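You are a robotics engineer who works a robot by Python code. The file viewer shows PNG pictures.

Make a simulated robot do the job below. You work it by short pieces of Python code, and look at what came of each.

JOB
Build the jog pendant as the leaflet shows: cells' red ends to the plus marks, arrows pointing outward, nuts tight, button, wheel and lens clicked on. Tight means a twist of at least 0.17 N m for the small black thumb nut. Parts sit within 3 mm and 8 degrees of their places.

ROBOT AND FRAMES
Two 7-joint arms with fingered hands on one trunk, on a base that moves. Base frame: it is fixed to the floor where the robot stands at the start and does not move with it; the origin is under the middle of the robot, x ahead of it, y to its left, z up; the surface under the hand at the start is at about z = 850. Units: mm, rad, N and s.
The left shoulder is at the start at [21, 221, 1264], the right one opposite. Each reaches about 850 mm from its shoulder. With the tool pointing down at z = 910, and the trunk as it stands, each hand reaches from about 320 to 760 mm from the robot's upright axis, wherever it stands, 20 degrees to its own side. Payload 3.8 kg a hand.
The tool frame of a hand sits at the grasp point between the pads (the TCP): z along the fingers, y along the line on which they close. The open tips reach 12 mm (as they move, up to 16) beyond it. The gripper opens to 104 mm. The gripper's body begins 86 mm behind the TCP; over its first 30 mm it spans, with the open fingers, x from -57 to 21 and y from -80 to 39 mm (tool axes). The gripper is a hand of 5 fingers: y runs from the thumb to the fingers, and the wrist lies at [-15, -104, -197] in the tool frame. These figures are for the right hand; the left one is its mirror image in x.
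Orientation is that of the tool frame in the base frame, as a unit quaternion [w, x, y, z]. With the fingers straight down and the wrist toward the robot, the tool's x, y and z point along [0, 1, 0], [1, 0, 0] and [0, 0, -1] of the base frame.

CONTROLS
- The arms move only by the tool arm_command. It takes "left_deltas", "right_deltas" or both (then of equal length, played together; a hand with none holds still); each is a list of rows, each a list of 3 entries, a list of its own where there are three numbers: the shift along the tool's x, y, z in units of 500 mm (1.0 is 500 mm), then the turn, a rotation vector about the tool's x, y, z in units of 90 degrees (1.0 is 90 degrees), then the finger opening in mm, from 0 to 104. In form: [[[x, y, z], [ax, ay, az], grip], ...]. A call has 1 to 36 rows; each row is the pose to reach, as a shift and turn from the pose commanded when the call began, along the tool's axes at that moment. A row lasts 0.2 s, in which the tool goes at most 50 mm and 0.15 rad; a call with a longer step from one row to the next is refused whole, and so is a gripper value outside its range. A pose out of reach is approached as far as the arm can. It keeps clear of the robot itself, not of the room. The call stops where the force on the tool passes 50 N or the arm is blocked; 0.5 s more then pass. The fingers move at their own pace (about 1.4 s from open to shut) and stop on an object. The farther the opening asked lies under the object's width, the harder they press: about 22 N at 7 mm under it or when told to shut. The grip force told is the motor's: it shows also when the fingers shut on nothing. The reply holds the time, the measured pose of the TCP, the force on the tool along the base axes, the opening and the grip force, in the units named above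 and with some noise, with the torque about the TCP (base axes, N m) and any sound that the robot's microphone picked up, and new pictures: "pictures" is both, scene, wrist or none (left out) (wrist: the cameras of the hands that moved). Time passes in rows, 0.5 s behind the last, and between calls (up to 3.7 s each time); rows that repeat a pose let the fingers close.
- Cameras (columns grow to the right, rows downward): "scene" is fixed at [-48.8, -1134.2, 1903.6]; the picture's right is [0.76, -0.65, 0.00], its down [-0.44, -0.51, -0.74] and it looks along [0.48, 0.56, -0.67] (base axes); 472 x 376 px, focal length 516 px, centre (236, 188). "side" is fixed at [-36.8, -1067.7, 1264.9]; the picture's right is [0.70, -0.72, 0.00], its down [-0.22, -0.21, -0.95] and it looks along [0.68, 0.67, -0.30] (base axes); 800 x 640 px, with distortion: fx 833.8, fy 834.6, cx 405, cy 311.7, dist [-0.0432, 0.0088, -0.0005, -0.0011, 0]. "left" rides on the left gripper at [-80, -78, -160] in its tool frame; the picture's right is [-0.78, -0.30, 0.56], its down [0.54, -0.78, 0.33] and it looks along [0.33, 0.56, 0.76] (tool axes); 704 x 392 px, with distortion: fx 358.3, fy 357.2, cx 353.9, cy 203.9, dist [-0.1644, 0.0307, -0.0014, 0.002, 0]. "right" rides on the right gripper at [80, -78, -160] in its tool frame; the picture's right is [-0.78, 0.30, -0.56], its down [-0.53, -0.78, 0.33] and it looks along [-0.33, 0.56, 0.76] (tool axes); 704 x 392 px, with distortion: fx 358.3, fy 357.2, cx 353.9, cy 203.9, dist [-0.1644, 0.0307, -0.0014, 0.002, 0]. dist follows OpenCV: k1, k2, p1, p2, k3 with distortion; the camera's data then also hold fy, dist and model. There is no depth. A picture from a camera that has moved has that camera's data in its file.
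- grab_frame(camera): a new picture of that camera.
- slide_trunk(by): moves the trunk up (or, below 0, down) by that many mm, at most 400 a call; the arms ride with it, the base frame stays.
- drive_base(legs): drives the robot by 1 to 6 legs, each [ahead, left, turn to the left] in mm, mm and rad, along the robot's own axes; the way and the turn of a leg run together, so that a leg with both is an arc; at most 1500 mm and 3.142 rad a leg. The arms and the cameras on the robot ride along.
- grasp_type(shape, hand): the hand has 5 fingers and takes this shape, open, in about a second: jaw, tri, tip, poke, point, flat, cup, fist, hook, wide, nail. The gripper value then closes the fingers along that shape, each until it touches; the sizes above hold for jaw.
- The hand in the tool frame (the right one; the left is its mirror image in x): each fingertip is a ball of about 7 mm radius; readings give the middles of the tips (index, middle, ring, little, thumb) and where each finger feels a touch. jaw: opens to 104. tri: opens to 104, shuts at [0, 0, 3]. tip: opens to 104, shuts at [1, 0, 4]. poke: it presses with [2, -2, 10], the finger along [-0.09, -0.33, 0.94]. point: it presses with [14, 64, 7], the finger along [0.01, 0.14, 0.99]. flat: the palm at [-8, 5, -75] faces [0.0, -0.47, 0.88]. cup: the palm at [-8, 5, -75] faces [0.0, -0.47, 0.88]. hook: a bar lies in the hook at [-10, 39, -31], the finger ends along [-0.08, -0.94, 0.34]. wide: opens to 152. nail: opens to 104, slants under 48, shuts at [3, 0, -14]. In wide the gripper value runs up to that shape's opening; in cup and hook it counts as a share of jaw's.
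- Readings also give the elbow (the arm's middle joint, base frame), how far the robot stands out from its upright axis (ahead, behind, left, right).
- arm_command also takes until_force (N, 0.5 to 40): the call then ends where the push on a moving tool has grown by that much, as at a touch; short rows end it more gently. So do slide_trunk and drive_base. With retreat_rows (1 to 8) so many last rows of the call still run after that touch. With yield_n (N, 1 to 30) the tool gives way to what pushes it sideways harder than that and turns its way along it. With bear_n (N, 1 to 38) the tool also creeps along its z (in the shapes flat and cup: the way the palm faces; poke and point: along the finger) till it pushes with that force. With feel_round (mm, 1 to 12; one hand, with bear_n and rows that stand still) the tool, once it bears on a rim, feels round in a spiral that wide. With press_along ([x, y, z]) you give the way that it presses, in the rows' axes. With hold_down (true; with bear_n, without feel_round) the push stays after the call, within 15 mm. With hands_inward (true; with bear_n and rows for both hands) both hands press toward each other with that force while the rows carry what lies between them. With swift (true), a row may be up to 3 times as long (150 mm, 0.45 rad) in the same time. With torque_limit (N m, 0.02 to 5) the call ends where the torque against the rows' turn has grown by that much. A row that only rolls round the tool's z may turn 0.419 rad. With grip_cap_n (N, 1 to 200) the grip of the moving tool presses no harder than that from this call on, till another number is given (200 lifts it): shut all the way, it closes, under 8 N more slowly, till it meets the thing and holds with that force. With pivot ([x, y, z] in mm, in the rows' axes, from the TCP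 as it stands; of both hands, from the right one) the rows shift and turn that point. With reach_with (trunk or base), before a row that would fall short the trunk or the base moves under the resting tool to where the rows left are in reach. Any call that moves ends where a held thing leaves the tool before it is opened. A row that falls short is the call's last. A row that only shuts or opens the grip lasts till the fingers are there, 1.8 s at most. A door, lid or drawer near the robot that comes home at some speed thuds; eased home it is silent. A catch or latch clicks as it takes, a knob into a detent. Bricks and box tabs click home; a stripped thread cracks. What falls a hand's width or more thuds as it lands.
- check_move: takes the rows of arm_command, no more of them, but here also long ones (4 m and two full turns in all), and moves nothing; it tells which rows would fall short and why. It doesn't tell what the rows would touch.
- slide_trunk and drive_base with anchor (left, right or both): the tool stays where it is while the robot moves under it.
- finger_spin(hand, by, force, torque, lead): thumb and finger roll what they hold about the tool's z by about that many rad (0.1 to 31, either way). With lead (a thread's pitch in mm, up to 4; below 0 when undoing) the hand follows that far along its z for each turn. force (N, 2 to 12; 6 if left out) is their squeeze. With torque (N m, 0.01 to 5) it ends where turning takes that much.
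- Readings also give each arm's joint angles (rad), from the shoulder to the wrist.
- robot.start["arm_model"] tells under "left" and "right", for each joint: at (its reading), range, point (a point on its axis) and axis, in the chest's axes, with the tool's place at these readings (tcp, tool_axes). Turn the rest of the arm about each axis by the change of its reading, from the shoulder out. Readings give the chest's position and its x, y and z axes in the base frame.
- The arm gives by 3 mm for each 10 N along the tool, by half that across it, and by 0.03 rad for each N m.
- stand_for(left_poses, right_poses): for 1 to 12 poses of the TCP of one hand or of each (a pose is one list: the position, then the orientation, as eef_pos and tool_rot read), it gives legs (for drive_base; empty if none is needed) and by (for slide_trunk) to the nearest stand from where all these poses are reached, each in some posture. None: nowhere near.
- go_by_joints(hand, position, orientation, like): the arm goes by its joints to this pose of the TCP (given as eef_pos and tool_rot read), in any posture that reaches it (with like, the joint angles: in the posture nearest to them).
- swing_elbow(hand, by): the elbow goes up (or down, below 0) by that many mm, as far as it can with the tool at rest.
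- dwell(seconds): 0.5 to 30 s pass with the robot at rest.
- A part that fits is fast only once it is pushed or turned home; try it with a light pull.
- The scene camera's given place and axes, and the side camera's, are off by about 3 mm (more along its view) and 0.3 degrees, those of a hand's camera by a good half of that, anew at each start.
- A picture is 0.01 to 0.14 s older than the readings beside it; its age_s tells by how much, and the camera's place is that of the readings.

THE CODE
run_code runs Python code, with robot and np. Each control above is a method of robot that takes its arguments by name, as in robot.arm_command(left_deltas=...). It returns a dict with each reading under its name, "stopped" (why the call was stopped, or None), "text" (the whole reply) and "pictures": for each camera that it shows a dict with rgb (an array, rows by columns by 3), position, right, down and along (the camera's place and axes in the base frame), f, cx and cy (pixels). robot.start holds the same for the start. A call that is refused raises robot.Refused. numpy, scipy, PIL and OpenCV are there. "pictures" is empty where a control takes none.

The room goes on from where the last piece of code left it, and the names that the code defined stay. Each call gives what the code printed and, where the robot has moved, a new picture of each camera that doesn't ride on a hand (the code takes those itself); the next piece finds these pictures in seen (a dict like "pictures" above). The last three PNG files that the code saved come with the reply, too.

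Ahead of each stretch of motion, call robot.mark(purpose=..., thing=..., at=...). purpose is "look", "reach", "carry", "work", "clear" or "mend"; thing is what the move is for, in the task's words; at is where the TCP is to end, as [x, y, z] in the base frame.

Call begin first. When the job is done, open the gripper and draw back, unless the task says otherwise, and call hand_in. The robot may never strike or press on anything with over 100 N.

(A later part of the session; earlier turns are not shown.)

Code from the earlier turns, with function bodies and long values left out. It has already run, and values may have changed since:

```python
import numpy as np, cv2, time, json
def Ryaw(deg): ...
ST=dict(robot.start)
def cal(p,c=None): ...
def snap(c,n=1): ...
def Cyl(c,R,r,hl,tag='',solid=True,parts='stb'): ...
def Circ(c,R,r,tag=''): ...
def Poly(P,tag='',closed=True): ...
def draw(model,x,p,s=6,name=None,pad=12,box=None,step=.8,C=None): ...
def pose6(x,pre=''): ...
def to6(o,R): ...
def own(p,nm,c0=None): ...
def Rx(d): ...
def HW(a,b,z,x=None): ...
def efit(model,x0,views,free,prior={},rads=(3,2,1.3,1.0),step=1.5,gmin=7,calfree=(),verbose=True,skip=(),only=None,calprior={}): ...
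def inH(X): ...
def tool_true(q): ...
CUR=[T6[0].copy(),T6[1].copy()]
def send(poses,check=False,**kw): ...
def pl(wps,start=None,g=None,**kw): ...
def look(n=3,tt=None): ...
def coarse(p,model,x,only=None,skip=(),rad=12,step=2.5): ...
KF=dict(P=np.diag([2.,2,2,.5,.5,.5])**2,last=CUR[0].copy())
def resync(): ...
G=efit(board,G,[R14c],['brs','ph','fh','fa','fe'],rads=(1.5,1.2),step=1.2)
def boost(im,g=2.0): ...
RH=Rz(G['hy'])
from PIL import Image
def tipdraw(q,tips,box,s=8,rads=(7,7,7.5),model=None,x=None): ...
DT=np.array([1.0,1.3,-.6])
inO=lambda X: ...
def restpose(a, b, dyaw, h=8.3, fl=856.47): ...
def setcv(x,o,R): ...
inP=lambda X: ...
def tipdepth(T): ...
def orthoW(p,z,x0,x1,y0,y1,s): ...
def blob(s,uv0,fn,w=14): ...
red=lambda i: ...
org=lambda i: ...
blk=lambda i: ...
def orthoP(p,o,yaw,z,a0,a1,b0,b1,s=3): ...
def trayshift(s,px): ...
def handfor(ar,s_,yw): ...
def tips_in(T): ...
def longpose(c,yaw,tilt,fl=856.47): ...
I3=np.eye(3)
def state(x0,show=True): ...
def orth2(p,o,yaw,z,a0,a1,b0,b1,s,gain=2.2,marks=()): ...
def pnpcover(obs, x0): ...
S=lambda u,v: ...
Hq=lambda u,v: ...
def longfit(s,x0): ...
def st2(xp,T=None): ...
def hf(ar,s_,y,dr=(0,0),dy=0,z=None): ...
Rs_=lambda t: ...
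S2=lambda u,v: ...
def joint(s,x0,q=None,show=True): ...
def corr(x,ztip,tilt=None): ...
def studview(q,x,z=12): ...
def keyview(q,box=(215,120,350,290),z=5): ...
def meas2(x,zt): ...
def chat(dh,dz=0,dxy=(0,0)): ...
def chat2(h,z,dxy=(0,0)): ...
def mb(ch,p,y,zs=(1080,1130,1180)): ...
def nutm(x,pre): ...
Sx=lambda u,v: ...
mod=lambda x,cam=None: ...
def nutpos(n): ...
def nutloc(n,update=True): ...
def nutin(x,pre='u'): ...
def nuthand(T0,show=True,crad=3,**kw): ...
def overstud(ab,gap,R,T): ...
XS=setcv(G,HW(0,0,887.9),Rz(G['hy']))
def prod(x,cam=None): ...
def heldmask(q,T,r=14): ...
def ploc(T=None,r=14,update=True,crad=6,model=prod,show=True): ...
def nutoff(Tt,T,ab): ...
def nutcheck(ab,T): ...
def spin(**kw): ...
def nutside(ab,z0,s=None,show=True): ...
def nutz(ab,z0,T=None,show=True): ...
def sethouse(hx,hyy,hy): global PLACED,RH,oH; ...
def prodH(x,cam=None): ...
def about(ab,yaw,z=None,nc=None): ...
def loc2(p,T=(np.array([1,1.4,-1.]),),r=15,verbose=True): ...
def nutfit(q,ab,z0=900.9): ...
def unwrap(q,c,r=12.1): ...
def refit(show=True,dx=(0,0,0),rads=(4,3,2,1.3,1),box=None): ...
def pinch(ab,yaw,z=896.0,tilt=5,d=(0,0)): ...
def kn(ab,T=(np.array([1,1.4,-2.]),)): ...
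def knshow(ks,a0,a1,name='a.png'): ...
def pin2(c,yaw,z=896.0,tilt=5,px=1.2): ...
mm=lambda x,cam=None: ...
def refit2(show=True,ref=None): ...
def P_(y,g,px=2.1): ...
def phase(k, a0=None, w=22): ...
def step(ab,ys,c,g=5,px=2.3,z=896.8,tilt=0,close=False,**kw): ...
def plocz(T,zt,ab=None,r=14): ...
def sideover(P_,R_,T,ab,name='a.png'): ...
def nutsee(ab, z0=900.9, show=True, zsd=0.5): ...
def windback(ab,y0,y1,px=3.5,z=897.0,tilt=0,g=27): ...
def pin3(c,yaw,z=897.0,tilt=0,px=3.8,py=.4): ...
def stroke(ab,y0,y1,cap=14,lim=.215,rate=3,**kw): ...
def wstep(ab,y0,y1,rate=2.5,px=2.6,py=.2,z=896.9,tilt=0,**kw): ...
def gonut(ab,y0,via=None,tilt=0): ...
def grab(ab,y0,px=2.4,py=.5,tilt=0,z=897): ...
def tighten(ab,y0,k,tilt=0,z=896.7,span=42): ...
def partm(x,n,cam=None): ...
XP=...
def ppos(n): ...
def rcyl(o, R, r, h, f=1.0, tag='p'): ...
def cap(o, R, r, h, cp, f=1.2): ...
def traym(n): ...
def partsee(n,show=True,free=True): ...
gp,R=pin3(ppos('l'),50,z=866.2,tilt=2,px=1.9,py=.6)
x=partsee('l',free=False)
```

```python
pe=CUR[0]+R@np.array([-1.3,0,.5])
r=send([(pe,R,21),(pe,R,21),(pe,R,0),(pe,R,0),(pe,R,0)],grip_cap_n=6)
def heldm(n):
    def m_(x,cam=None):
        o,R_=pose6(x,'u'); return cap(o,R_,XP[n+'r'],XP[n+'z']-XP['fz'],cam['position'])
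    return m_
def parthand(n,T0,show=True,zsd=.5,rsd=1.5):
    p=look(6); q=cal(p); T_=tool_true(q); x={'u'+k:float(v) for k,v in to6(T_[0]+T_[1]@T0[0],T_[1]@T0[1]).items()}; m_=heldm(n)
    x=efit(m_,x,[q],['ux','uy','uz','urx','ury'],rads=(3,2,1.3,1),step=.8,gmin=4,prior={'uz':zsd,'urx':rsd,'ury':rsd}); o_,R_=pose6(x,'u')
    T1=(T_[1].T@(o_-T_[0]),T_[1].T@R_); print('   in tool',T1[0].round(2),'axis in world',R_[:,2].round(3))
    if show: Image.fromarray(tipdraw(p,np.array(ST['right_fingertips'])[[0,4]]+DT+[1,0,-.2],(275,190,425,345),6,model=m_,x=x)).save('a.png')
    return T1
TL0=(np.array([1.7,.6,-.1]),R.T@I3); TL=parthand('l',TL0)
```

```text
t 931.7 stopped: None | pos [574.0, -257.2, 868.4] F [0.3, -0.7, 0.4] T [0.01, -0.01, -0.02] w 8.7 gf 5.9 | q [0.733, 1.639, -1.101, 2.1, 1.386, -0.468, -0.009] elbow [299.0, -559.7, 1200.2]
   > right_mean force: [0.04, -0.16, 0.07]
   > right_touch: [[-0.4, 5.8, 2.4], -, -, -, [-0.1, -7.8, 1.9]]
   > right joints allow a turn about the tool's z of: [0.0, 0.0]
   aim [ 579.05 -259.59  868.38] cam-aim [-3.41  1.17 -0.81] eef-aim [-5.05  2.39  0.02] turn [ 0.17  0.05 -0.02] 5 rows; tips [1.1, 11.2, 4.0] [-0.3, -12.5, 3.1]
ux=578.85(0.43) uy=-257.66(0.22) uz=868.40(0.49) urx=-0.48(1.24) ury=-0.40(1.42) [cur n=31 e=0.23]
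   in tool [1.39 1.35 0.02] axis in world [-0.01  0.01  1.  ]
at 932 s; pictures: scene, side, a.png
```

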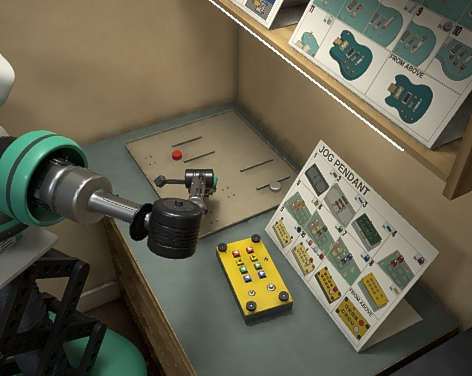

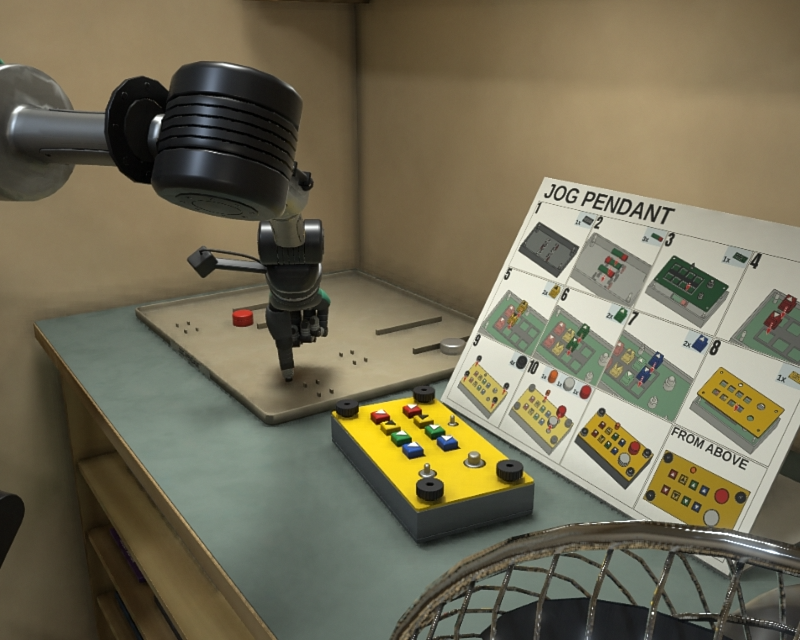

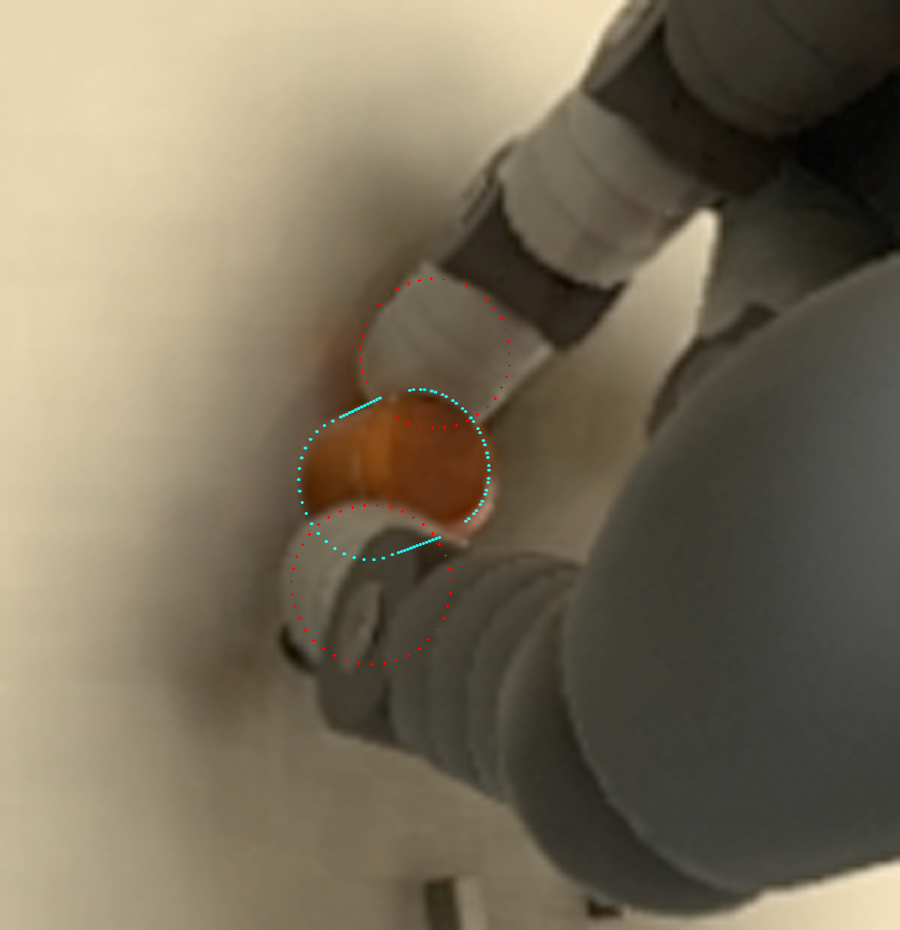

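```python
import inspect
s=snap('side',4); Image.fromarray(s['rgb']).save('a.png')
s2=snap('scene',4); Image.fromarray(s2['rgb']).resize((944,752),Image.LANCZOS).save('b.png')
q=look(3); Image.fromarray(q['rgb']).resize((1408,784),Image.LANCZOS).save('c.png')
print(XS)
```

```text
{'hx': np.float64(516.6976598881915), 'hyy': np.float64(-554.579234732565), 'hy': np.float64(-21.300056096107983), 'A': 60, 'B': 110, 't': np.float64(3.899631633149585), 'zt': np.float64(884.5833844461165), 'zf': np.float64(858.053682989083), 'zb': 851, 'zB': np.float64(874.6261131531024), 'rB': np.float64(5.95800691542476), 'zS': 896.3, 'rS': np.float64(2.957219287345855), 'sa': 46, 'sb': 96, 'sa1': 41, 'sa2': 41, 'sp': np.float64(29.05719495307295), 'pb': np.float64(27.9662302597185), 'zP': np.float64(869.8887847964024), 'pw': np.float64(6.881611771222732), 'pt': np.float64(1.9755741281173749), 'ga': np.float64(8.987822008802915), 'gb': np.float64(18.98638566834427), 'zG': np.float64(865.5147293762645), 'gw': np.float64(1.255145747233189), 'gl': np.float64(3.1607030237238494), 'cvx': np.float64(516.6976598881915), 'cvy': np.float64(-554.579234732565), 'cvz': 887.9, 'cvyaw': np.float64(-21.300056096107983), 'cvrx': 0.0, 'cvry': 0.0, 'cT': 3, 'cA': 60, 'cB': 110, 'ka': np.float64(19.011454076831665), 'kb': 68, 'kp': 28, 'ch': np.float64(8.814666321787382), 'crs': np.float64(3.0358974610277603), 'La': 47, 'Lb': 28, 'crL': np.float64(5.263759361152193), 'Ba': 26, 'Bb': -57, 'crB': np.float64(10.531842542652104), 'Wa': -24, 'Wb': -57, 'crW': np.float64(8.658037161924316), 'c1x': np.float64(578.6185153517094), 'c1y': np.float64(-309.2922544668062), 'c1z': np.float64(862.7458500192279), 'c1cy': np.float64(-101.94933912493053), 'c1r': np.float64(6.9404665614948335), 'c1hl': np.float64(24.177432565577206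), 'c1red': np.float64(13.189916352387037), 'c2x': np.float64(683.5781843042712), 'c2y': np.float64(-261.50007316421954), 'c2z': np.float64(862.6422821060662), 'c2cy': np.float64(-101.81590283314704), 'c2r': np.float64(6.822194396728029), 'c2hl': np.float64(23.993815341466703), 'c2red': np.float64(13.147222807518219), 'c3x': np.float64(595.712143616739), 'c3y': np.float64(16.08567960048834), 'c3z': np.float64(861.9110496972781), 'c3cy': np.float64(-102.30983397310743), 'c3r': np.float64(6.9543592426214405), 'c3hl': np.float64(24.067428063681966), 'c3red': np.float64(13.302241044688527), 'kR1x': np.float64(588.5585662490056), 'kR1y': np.float64(118.69989714812712), 'kR1a': np.float64(-5.942186717624394), 'kR2x': np.float64(602.473632363893), 'kR2y': np.float64(-412.7634231713589), 'kR2a': np.float64(-110.92326338134022), 'kY1x': np.float64(612.9143717807594), 'kY1y': np.float64(90.01623116820144), 'kY1a': np.float64(-12.981703563088784), 'kY2x': np.float64(690.6221447710626), 'kY2y': np.float64(41.27227190915625), 'kY2a': np.float64(-107.80723959827635), 'kG1x': np.float64(577.6465265983406), 'kG1y': np.float64(-62.93719625066597), 'kG1a': np.float64(144.26825842237807), 'kG2x': np.float64(549.5546988135726), 'kG2y': np.float64(-173.54594893534116), 'kG2a': -32.3, 'kB1x': np.float64(702.0522622040179), 'kB1y': np.float64(-317.7994657769396), 'kB1a': np.float64(-6.7549453851412276), 'kf': 10.0, 'kfh': 5.8, 'kw': 8.0, 'kh1': np.float64(16.46610121068987), 'kt': np.float64(5.923609980775503), 'kh': 18.6, 'ta': 5.9, 'tb': 4.1, 'tw': 5.4, 'kz': 856.7, 'bdx': np.float64(504.4107304104331), 'bdy': np.float64(-532.7301040296654), 'bdz': np.float64(877.3659591079569), 'bdyaw': np.float64(-30.783683698207017), 'bdrx': 0.0, 'bdry': 0.0, 'bT': 2.5, 'bA': np.float64(54.35470871123068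), 'bB': np.float64(104.30004549351005), 'brs': np.float64(3.3368129673514337), 'fh': np.float64(2.8357141352768185), 'ph': np.float64(10.573586420451683), 'fa': np.float64(33.19618001394734), 'fe': np.float64(14.245834578071458), 'r1B': np.float64(9.897507871014168), 'r2B': np.float64(5.6903428600141845), 'r1W': np.float64(7.871928221691321), 'r2W': np.float64(2.8428992170869054), 'r1L': np.float64(4.871226440884882), 'r2L': np.float64(2.3248263448722275), 'h1B': 11.5, 'h2B': np.float64(19.57428754393453), 'h1W': 11.5, 'h2W': np.float64(19.20968667548105), 'h1L': 11.5, 'h2L': np.float64(19.19616680172893), 'kr': 1.6, 'tz': 1.0, 'kv': 0.6, 'kfr': 0.25, 'kB2x': 878.5, 'kB2y': -352.9, 'kB2a': np.float64(141.2600023791568)}
at 932 s; pictures: a.png, b.png, c.png
```

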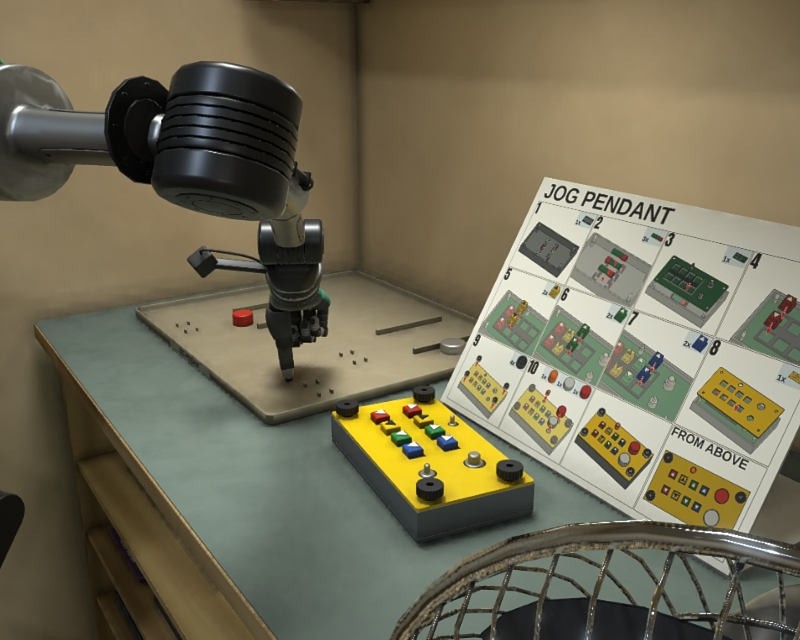

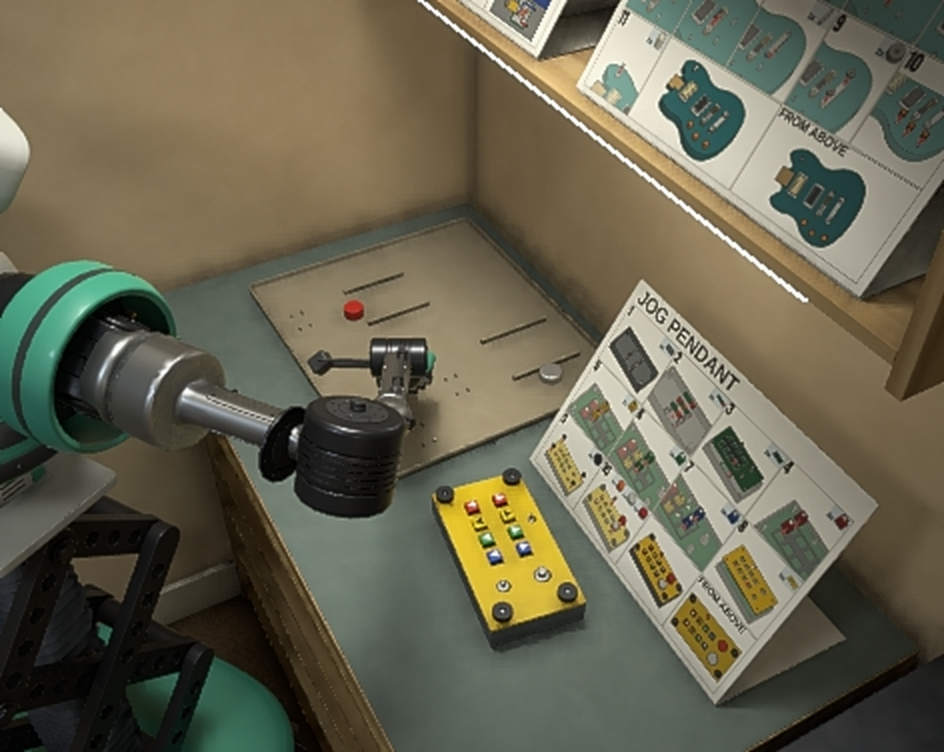

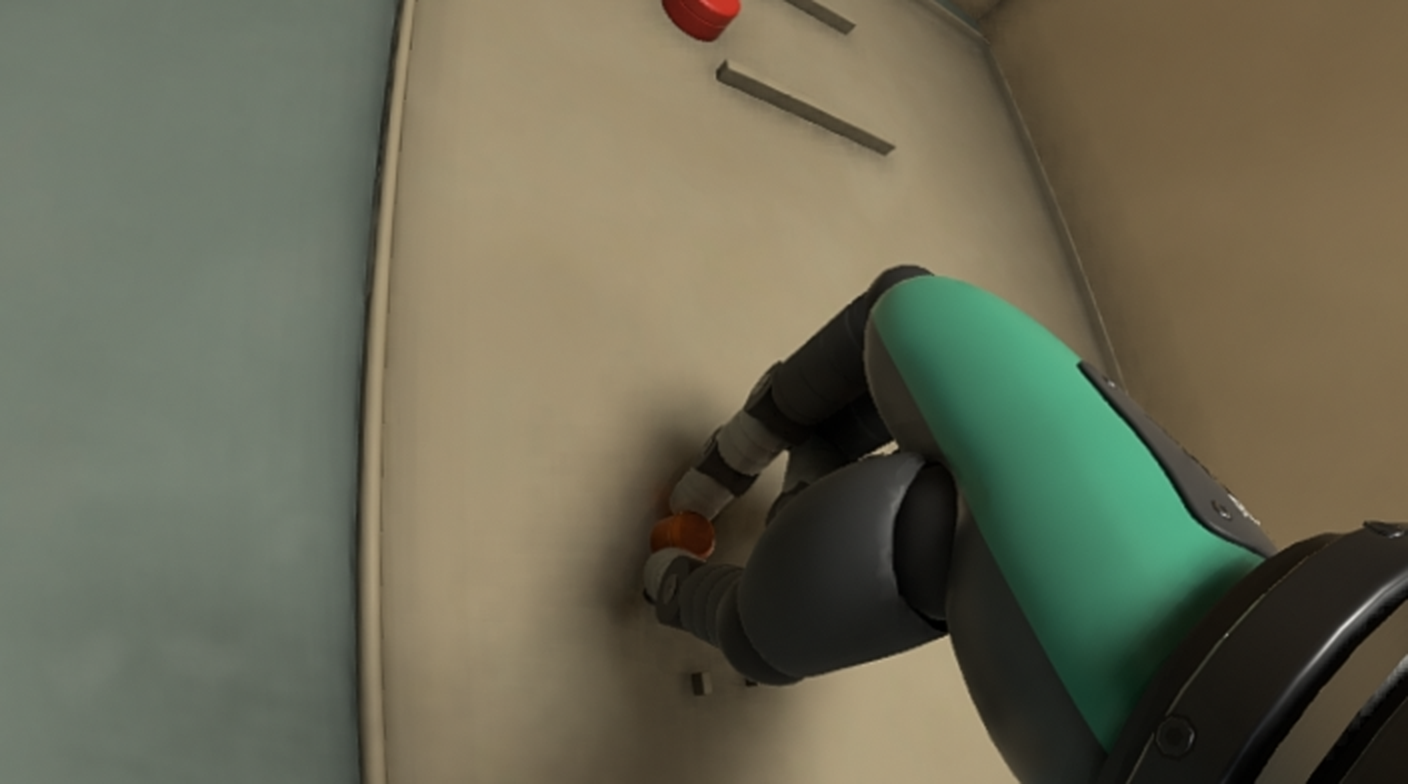

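```python
def over(a,b,ztop,T,yaw,tilt=2,off=(0,0)):
    R=Ryaw(yaw)@Rx(-tilt); c=HW(a,b,ztop)+np.r_[off,0]
    return c-R@T[0],R
pH,RL=over(47,28,916.5,TL,G['hy']+90)
print(pH)
p0=CUR[0].copy(); R0=CUR[1]
```

```text
[ 571.47 -547.33  916.48]
at 932 s; pictures: none, as the robot has not moved
```

```python
robot.mark(purpose='carry',thing='lens',at=[float(v) for v in pH-[0,0,15]])
yw=G['hy']+90
lift=[(p0+[0,0,4],R0,0),(p0+[0,0,12],R0,0)]
mid=pl([(p0+[0,-8,66],R0,0),(pH+[0,25,22],RL,0),(pH,RL,0)],start=(lift[-1][0],R0),v=32,rnd=14)
P=lift+mid+[(pH,RL,0)]
print(len(P)); print(np.array([p for p,_,_ in P]).round(0).tolist())
r=send(P,check=True)
resync()
```

```text
15
[[579.0, -260.0, 872.0], [579.0, -260.0, 880.0], [579.0, -262.0, 896.0], [579.0, -267.0, 927.0], [578.0, -295.0, 935.0], [577.0, -326.0, 935.0], [576.0, -357.0, 936.0], [575.0, -388.0, 936.0], [575.0, -419.0, 937.0], [574.0, -450.0, 937.0], [573.0, -481.0, 938.0], [572.0, -513.0, 938.0], [571.0, -539.0, 924.0], [571.0, -547.0, 916.0], [571.0, -547.0, 916.0]]
t 935.0 stopped: None | pos [566.3, -543.8, 916.5] F [-0.1, 0.5, -0.6] T [-0.03, 0.01, 0.0] w 9.6 gf 6.0 | q [1.1, 1.862, -1.47, 1.391, 2.567, -1.134, -1.669] elbow [245.0, -575.3, 1230.0]
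   > right_touch: [[-0.6, 6.0, 3.3], -, -, -, [-0.3, -6.5, 2.6]]
   > right joints allow a turn about the tool's z of: [1.745, -1.745]
   aim [ 571.47 -547.33  916.48] cam-aim [-4.86  2.83  0.02] eef-aim [-5.17  3.53  0.02] turn [ 0.25  0.07 -0.31] 15 rows; tips [1.1, 11.2, 4.0] [0.7, -12.0, 1.9]
at 935 s; pictures: scene, side
```

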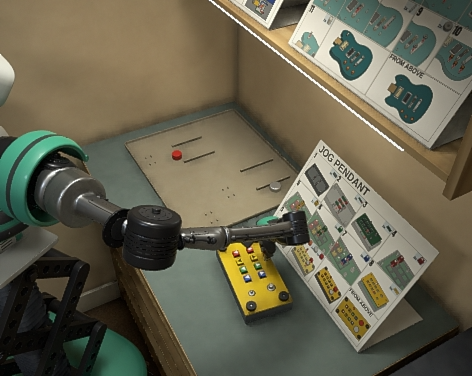

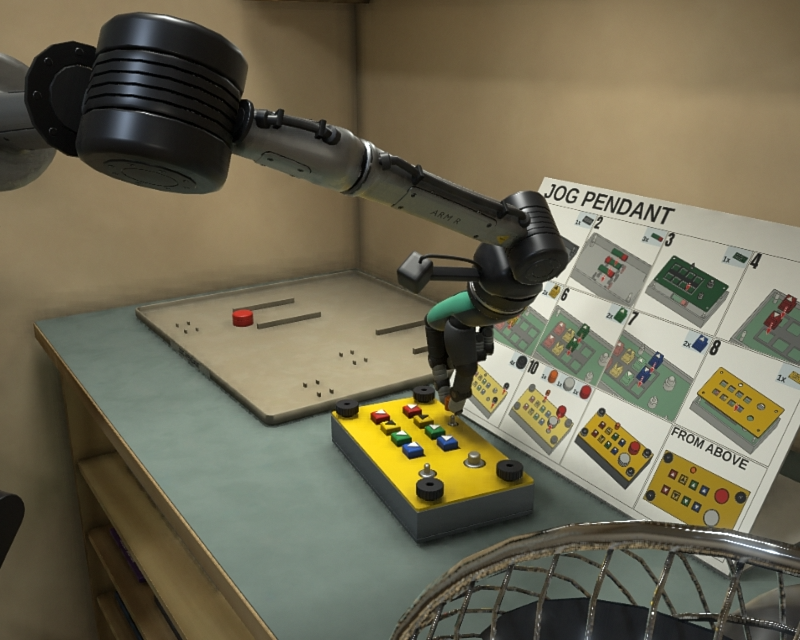

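```python
def pins(x):
    pr=[]
    for (a,b,r1,r2) in [(47,28,x['r1L'],x['r2L']),(26,-57,x['r1B'],x['r2B']),(-24,-57,x['r1W'],x['r2W'])]:
        pr.append(Cyl(HW(a,b,892.75),RH,r2,3.85,'pin',parts='st')); pr.append(Circ(HW(a,b,888.9),RH,r1,'sh'))
    return pr
c0=CUR[0].copy()
q=ploc(TL,8)
print('CUR',CUR[0],CUR[0]-c0)
T1=parthand('l',TL0)
print('lens over', inH(CUR[0]+CUR[1]@T1[0]))
Image.fromarray(boost(draw(lambda x,cam=None:pins(x),XS,q,7,box=(275,220,415,340)),1.3)).save('c.png')
```

```text
 [v149 n=128 e=0.07]
   cal v149 [-0.09  0.12  0.39  0.02  0.12  0.2 ] sd [0.58 0.4  0.17 0.09 0.15 0.09]
   true-aim [ 0.39  0.13 -0.21] turn [ 0.15 -0.03 -0.18]
CUR [ 569.57 -546.01  916.27] [ 0.39  0.13 -0.21]
ux=569.12(0.38) uy=-544.10(0.31) uz=916.44(0.48) urx=0.43(1.22) ury=0.22(1.41) [cur n=29 e=0.05]
   in tool [ 1.11  1.62 -0.11] axis in world [ 0.01 -0.01  1.  ]
lens over [ 45.04  28.81 916.44]
at 935 s; pictures: b.png, a.png, c.png
```

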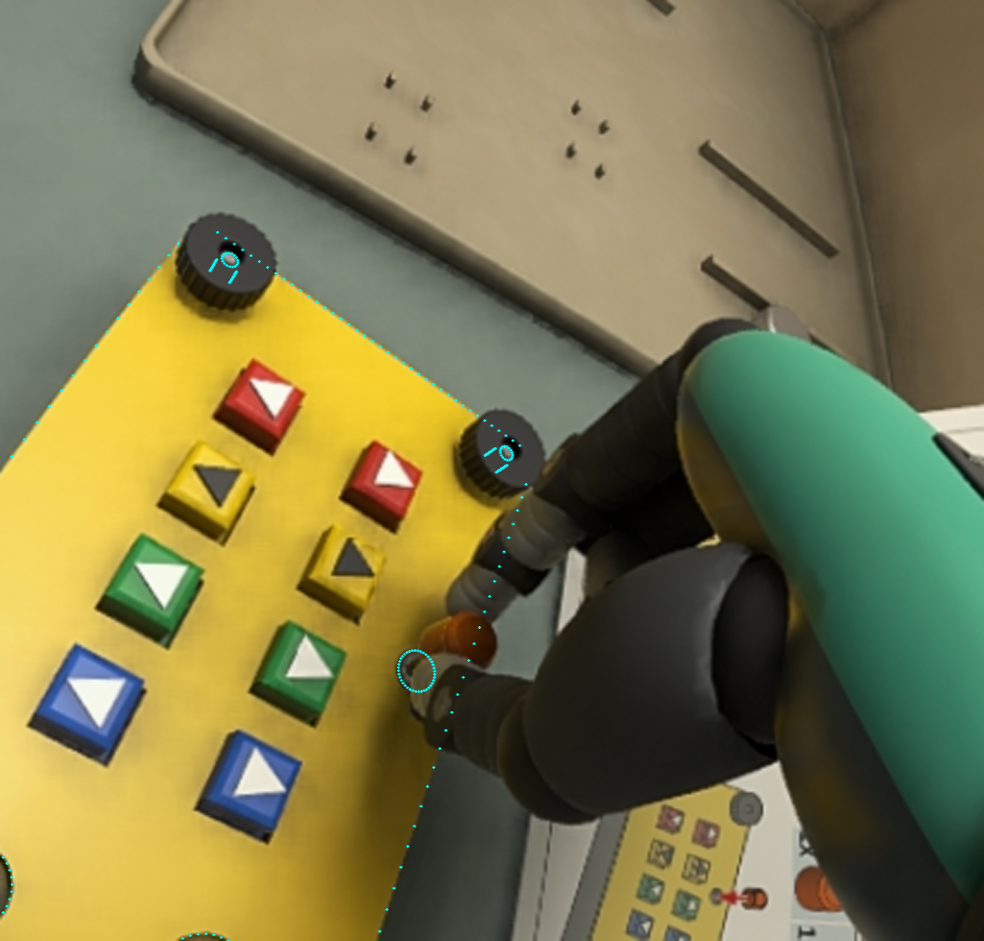

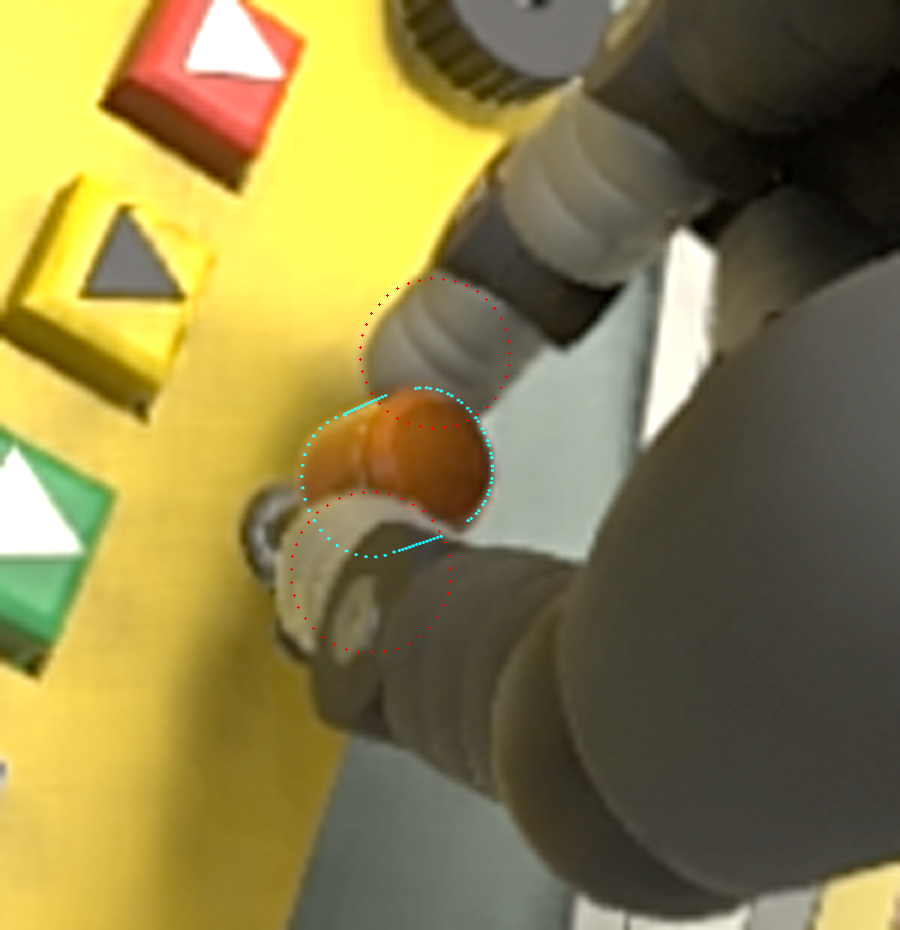

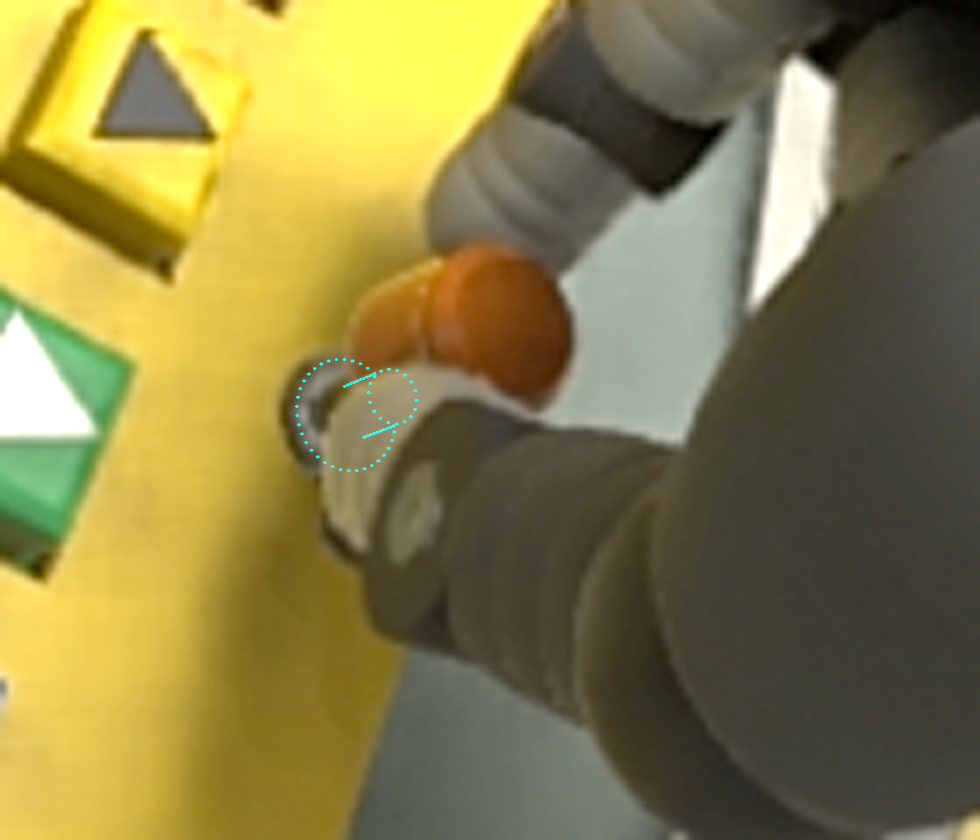

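```python
s=snap('side',10)
def both(x,cam=None):
    o=CUR[0]+CUR[1]@T1[0]
    return pins(x)+cap(o,np.eye(3),6.9,12,cam['position'])
Image.fromarray(boost(draw(both,XS,s,9,box=(400,375,510,485)),1.3)).save('a.png')
def pinm(x,cam=None):
    pr=[]
    for n,(r1,r2) in dict(L=(x['r1L'],x['r2L']),B=(x['r1B'],x['r2B']),W=(x['r1W'],x['r2W'])).items():
        a,b=x['p'+n+'a'],x['p'+n+'b']
        pr.append(Cyl(HW(a,b,892.75),RH,r2,3.85,'pin',parts='st')); pr.append(Circ(HW(a,b,888.9),RH,r1,'sh'))
    return pr
xp=dict(XS,pLa=47.,pLb=28.,pBa=26.,pBb=-57.,pWa=-24.,pWb=-57.)
Image.fromarray(boost(draw(pinm,xp,q,5,box=(60,280,360,392)),1.3)).save('b.png')
```

```text
at 935 s; pictures: a.png, b.png
```

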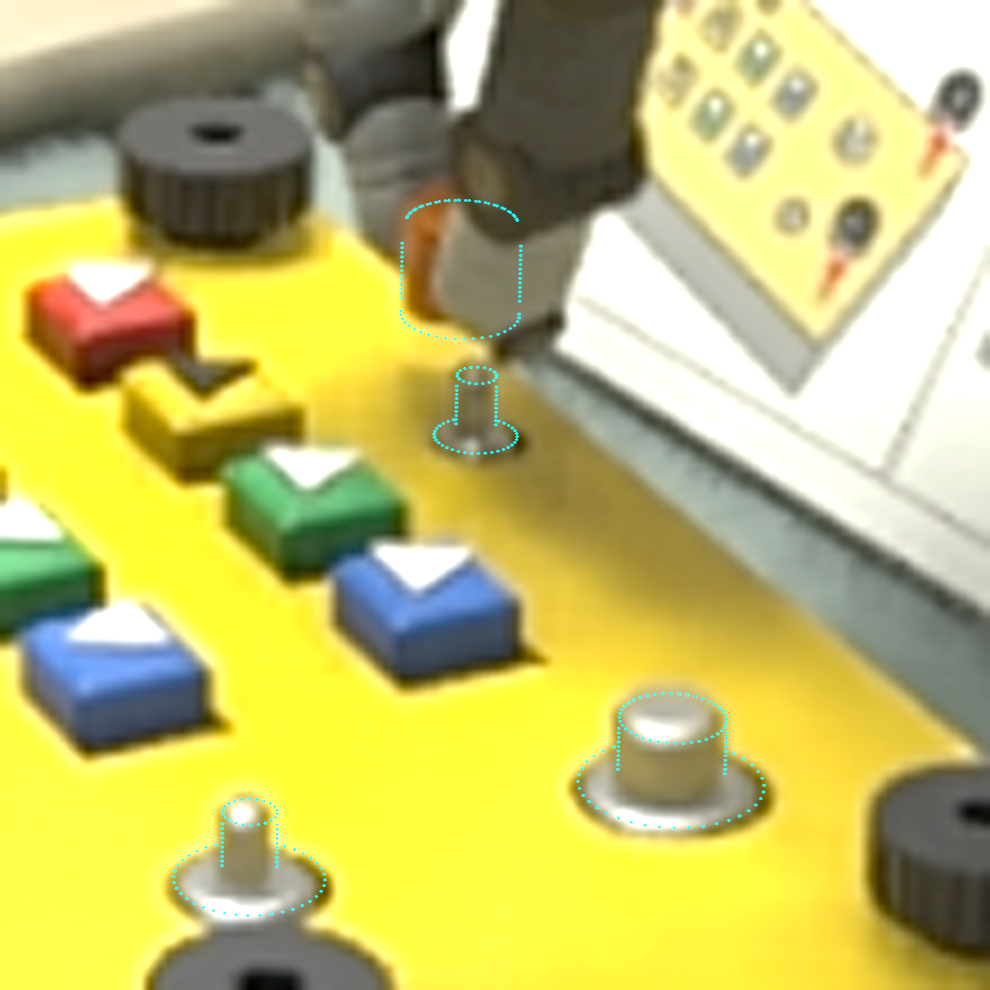

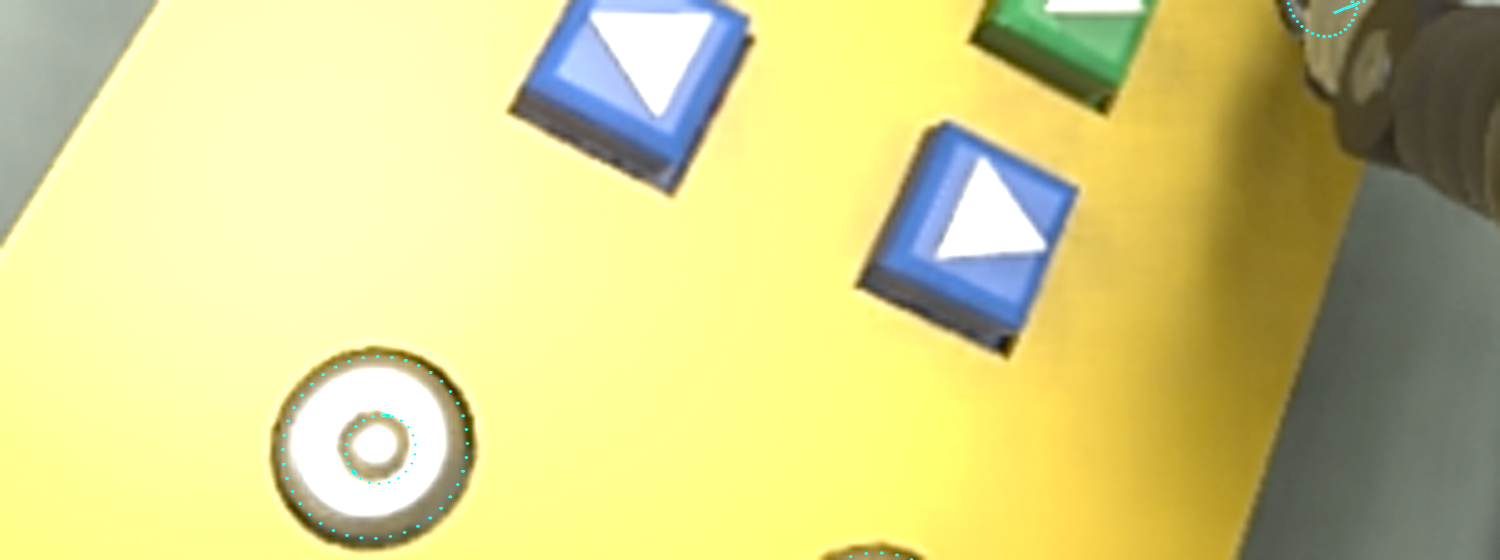

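```python
TL=((T1[0]+TL[0])/2,TL[1])
p1,_=over(47,28,911.0,TL,yw)
r=send([(CUR[0]*.4+p1*.6,RL,0),(p1,RL,0),(p1,RL,0)],until_force=3)
q=ploc(TL,8,show=False)
T1=parthand('l',TL0)
print('lens over', inH(CUR[0]+CUR[1]@T1[0]))
s=snap('side',10)
Image.fromarray(boost(draw(both,XS,s,9,box=(410,385,500,455)),1.5)).save('b.png')
```

```text
t 935.8 stopped: None | pos [567.7, -547.1, 910.5] F [0.3, 0.1, 0.0] T [0.03, 0.01, 0.01] w 9.6 gf 6.1 | q [1.1, 1.845, -1.478, 1.37, 2.571, -1.136, -1.686] elbow [245.3, -575.1, 1223.5]
   > right_touch: [[-0.1, 6.1, 3.6], -, -, -, [-0.5, -6.5, 2.5]]
   > right joints allow a turn about the tool's z of: [1.745, -1.745]
   aim [ 571.28 -547.4   910.9 ] cam-aim [-1.6   1.37  0.86] eef-aim [-3.58  0.3  -0.4 ] turn [ 0.1  -0.03  0.16] 3 rows; tips [1.1, 11.2, 4.0] [0.7, -12.0, 1.9]
 [v150 n=135 e=0.11]
   cal v150 [ 0.43  1.06  0.48  0.25 -0.12 -0.05] sd [0.55 0.36 0.15 0.08 0.14 0.09]
   true-aim [ 0.43  0.05 -0.52] turn [0.15 0.08 0.22]
ux=571.27(0.39) uy=-545.44(0.31) uz=910.51(0.49) urx=0.32(1.22) ury=0.09(1.41) [cur n=29 e=0.05]
   in tool [ 1.11  1.63 -0.07] axis in world [ 0.   -0.01  1.  ]
lens over [ 47.52  28.34 910.51]
at 936 s; pictures: scene, side, a.png, b.png
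```

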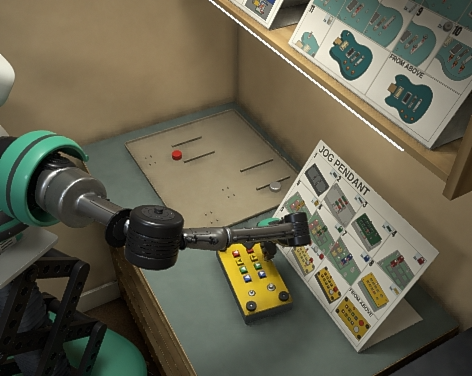

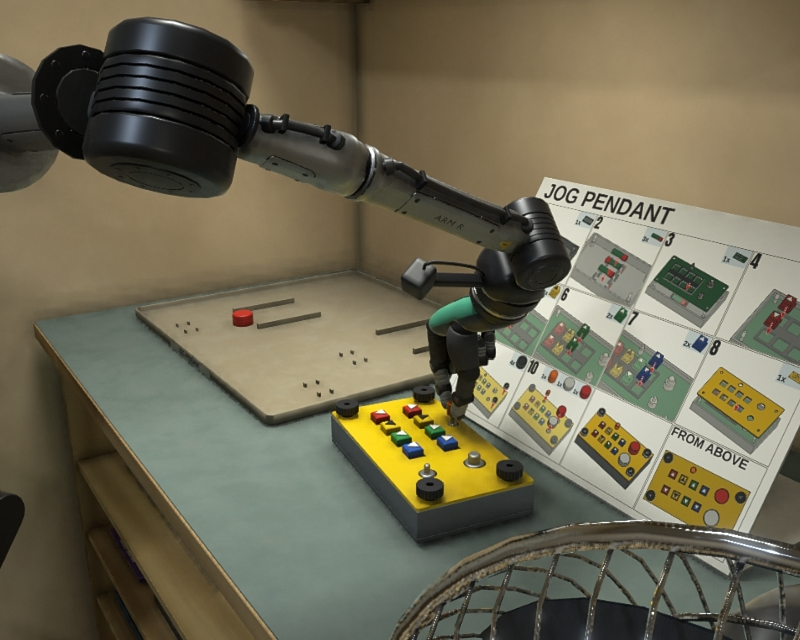

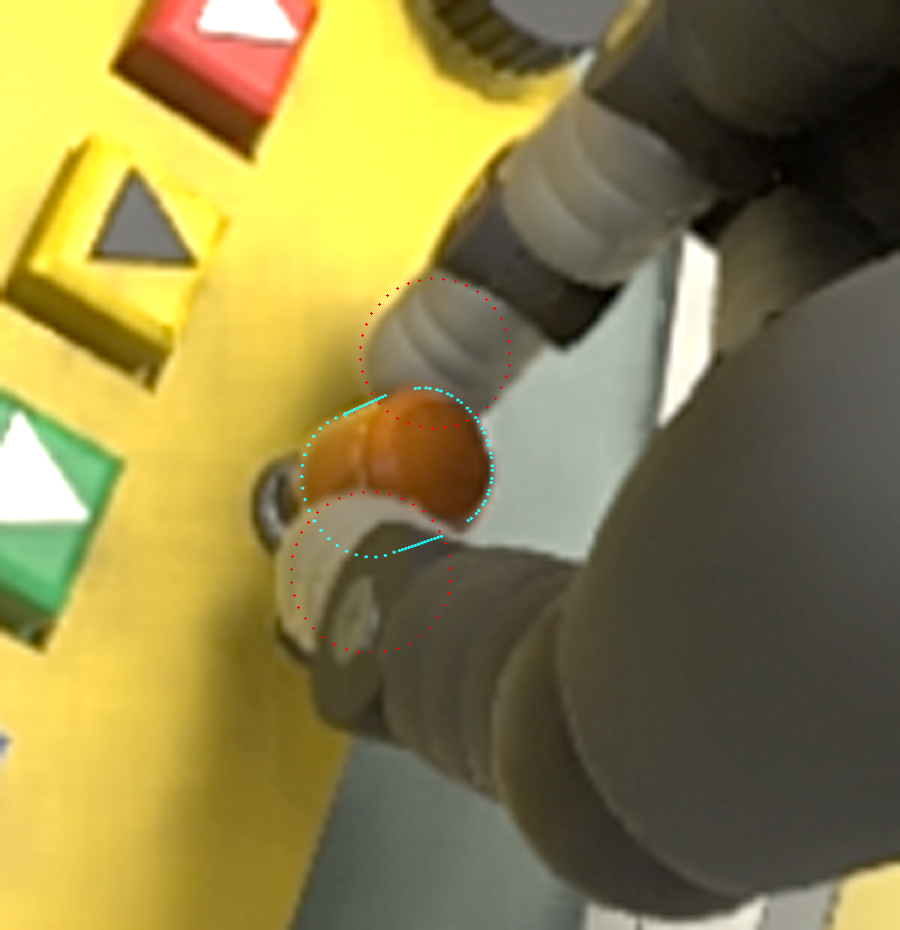

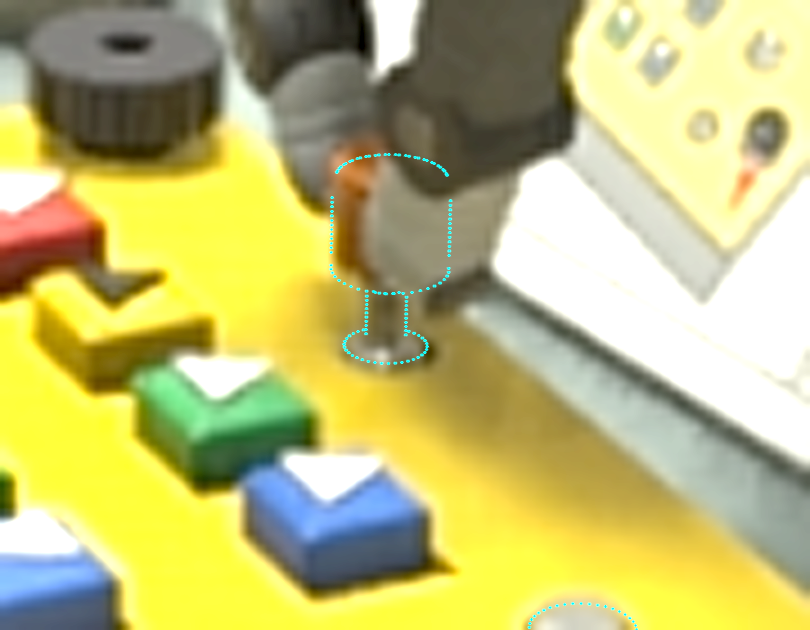

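```python
TL=(T1[0],TL[1])
p2,_=over(47.1,28.1,900.5,TL,yw)
zs=np.arange(909.0,899.9,-1.25)
r=send([(np.r_[p2[:2],z],RL,0) for z in zs],until_force=3.5)
q=ploc(TL,8,show=False)
T1=parthand('l',TL0,zsd=1.5,rsd=4)
print('lens over', inH(CUR[0]+CUR[1]@T1[0]))
s=snap('side',10)
Image.fromarray(boost(draw(both,XS,s,9,box=(410,385,500,455)),1.5)).save('b.png')
```

```text
t 937.8 stopped: None | pos [567.3, -545.7, 900.8] F [0.6, 0.8, 0.6] T [0.05, 0.02, -0.03] w 8.7 gf 5.7 | q [1.096, 1.831, -1.501, 1.358, 2.585, -1.121, -1.707] elbow [247.4, -574.9, 1227.2]
   > right_touch: [[1.6, 6.6, 2.5], -, -, -, [1.0, -6.3, 2.1]]
   > right joints allow a turn about the tool's z of: [1.745, -1.745]
   aim [ 571.23 -547.42  900.25] cam-aim [-0.88  1.03  0.9 ] eef-aim [-3.93  1.72  0.55] turn [ 0.17 -0.05  0.02] 8 rows; tips [1.1, 11.2, 4.0] [1.4, -12.7, 3.1]
 [v151 n=126 e=0.09]
   cal v151 [ 0.86  0.76 -0.39  0.22 -0.06 -0.1 ] sd [0.52 0.33 0.13 0.08 0.14 0.09]
   true-aim [ 0.46 -0.17  0.58] turn [0.11 0.01 0.22]
ux=570.81(1.03) uy=-545.57(0.56) uz=901.16(1.30) urx=-0.60(2.09) ury=-0.13(3.14) [cur n=28 e=0.09]
   in tool [ 1.56  1.58 -0.27] axis in world [-0.01  0.01  1.  ]
lens over [ 47.14  28.05 901.16]
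at 938 s; pictures: scene, side, a.png, b.png
```

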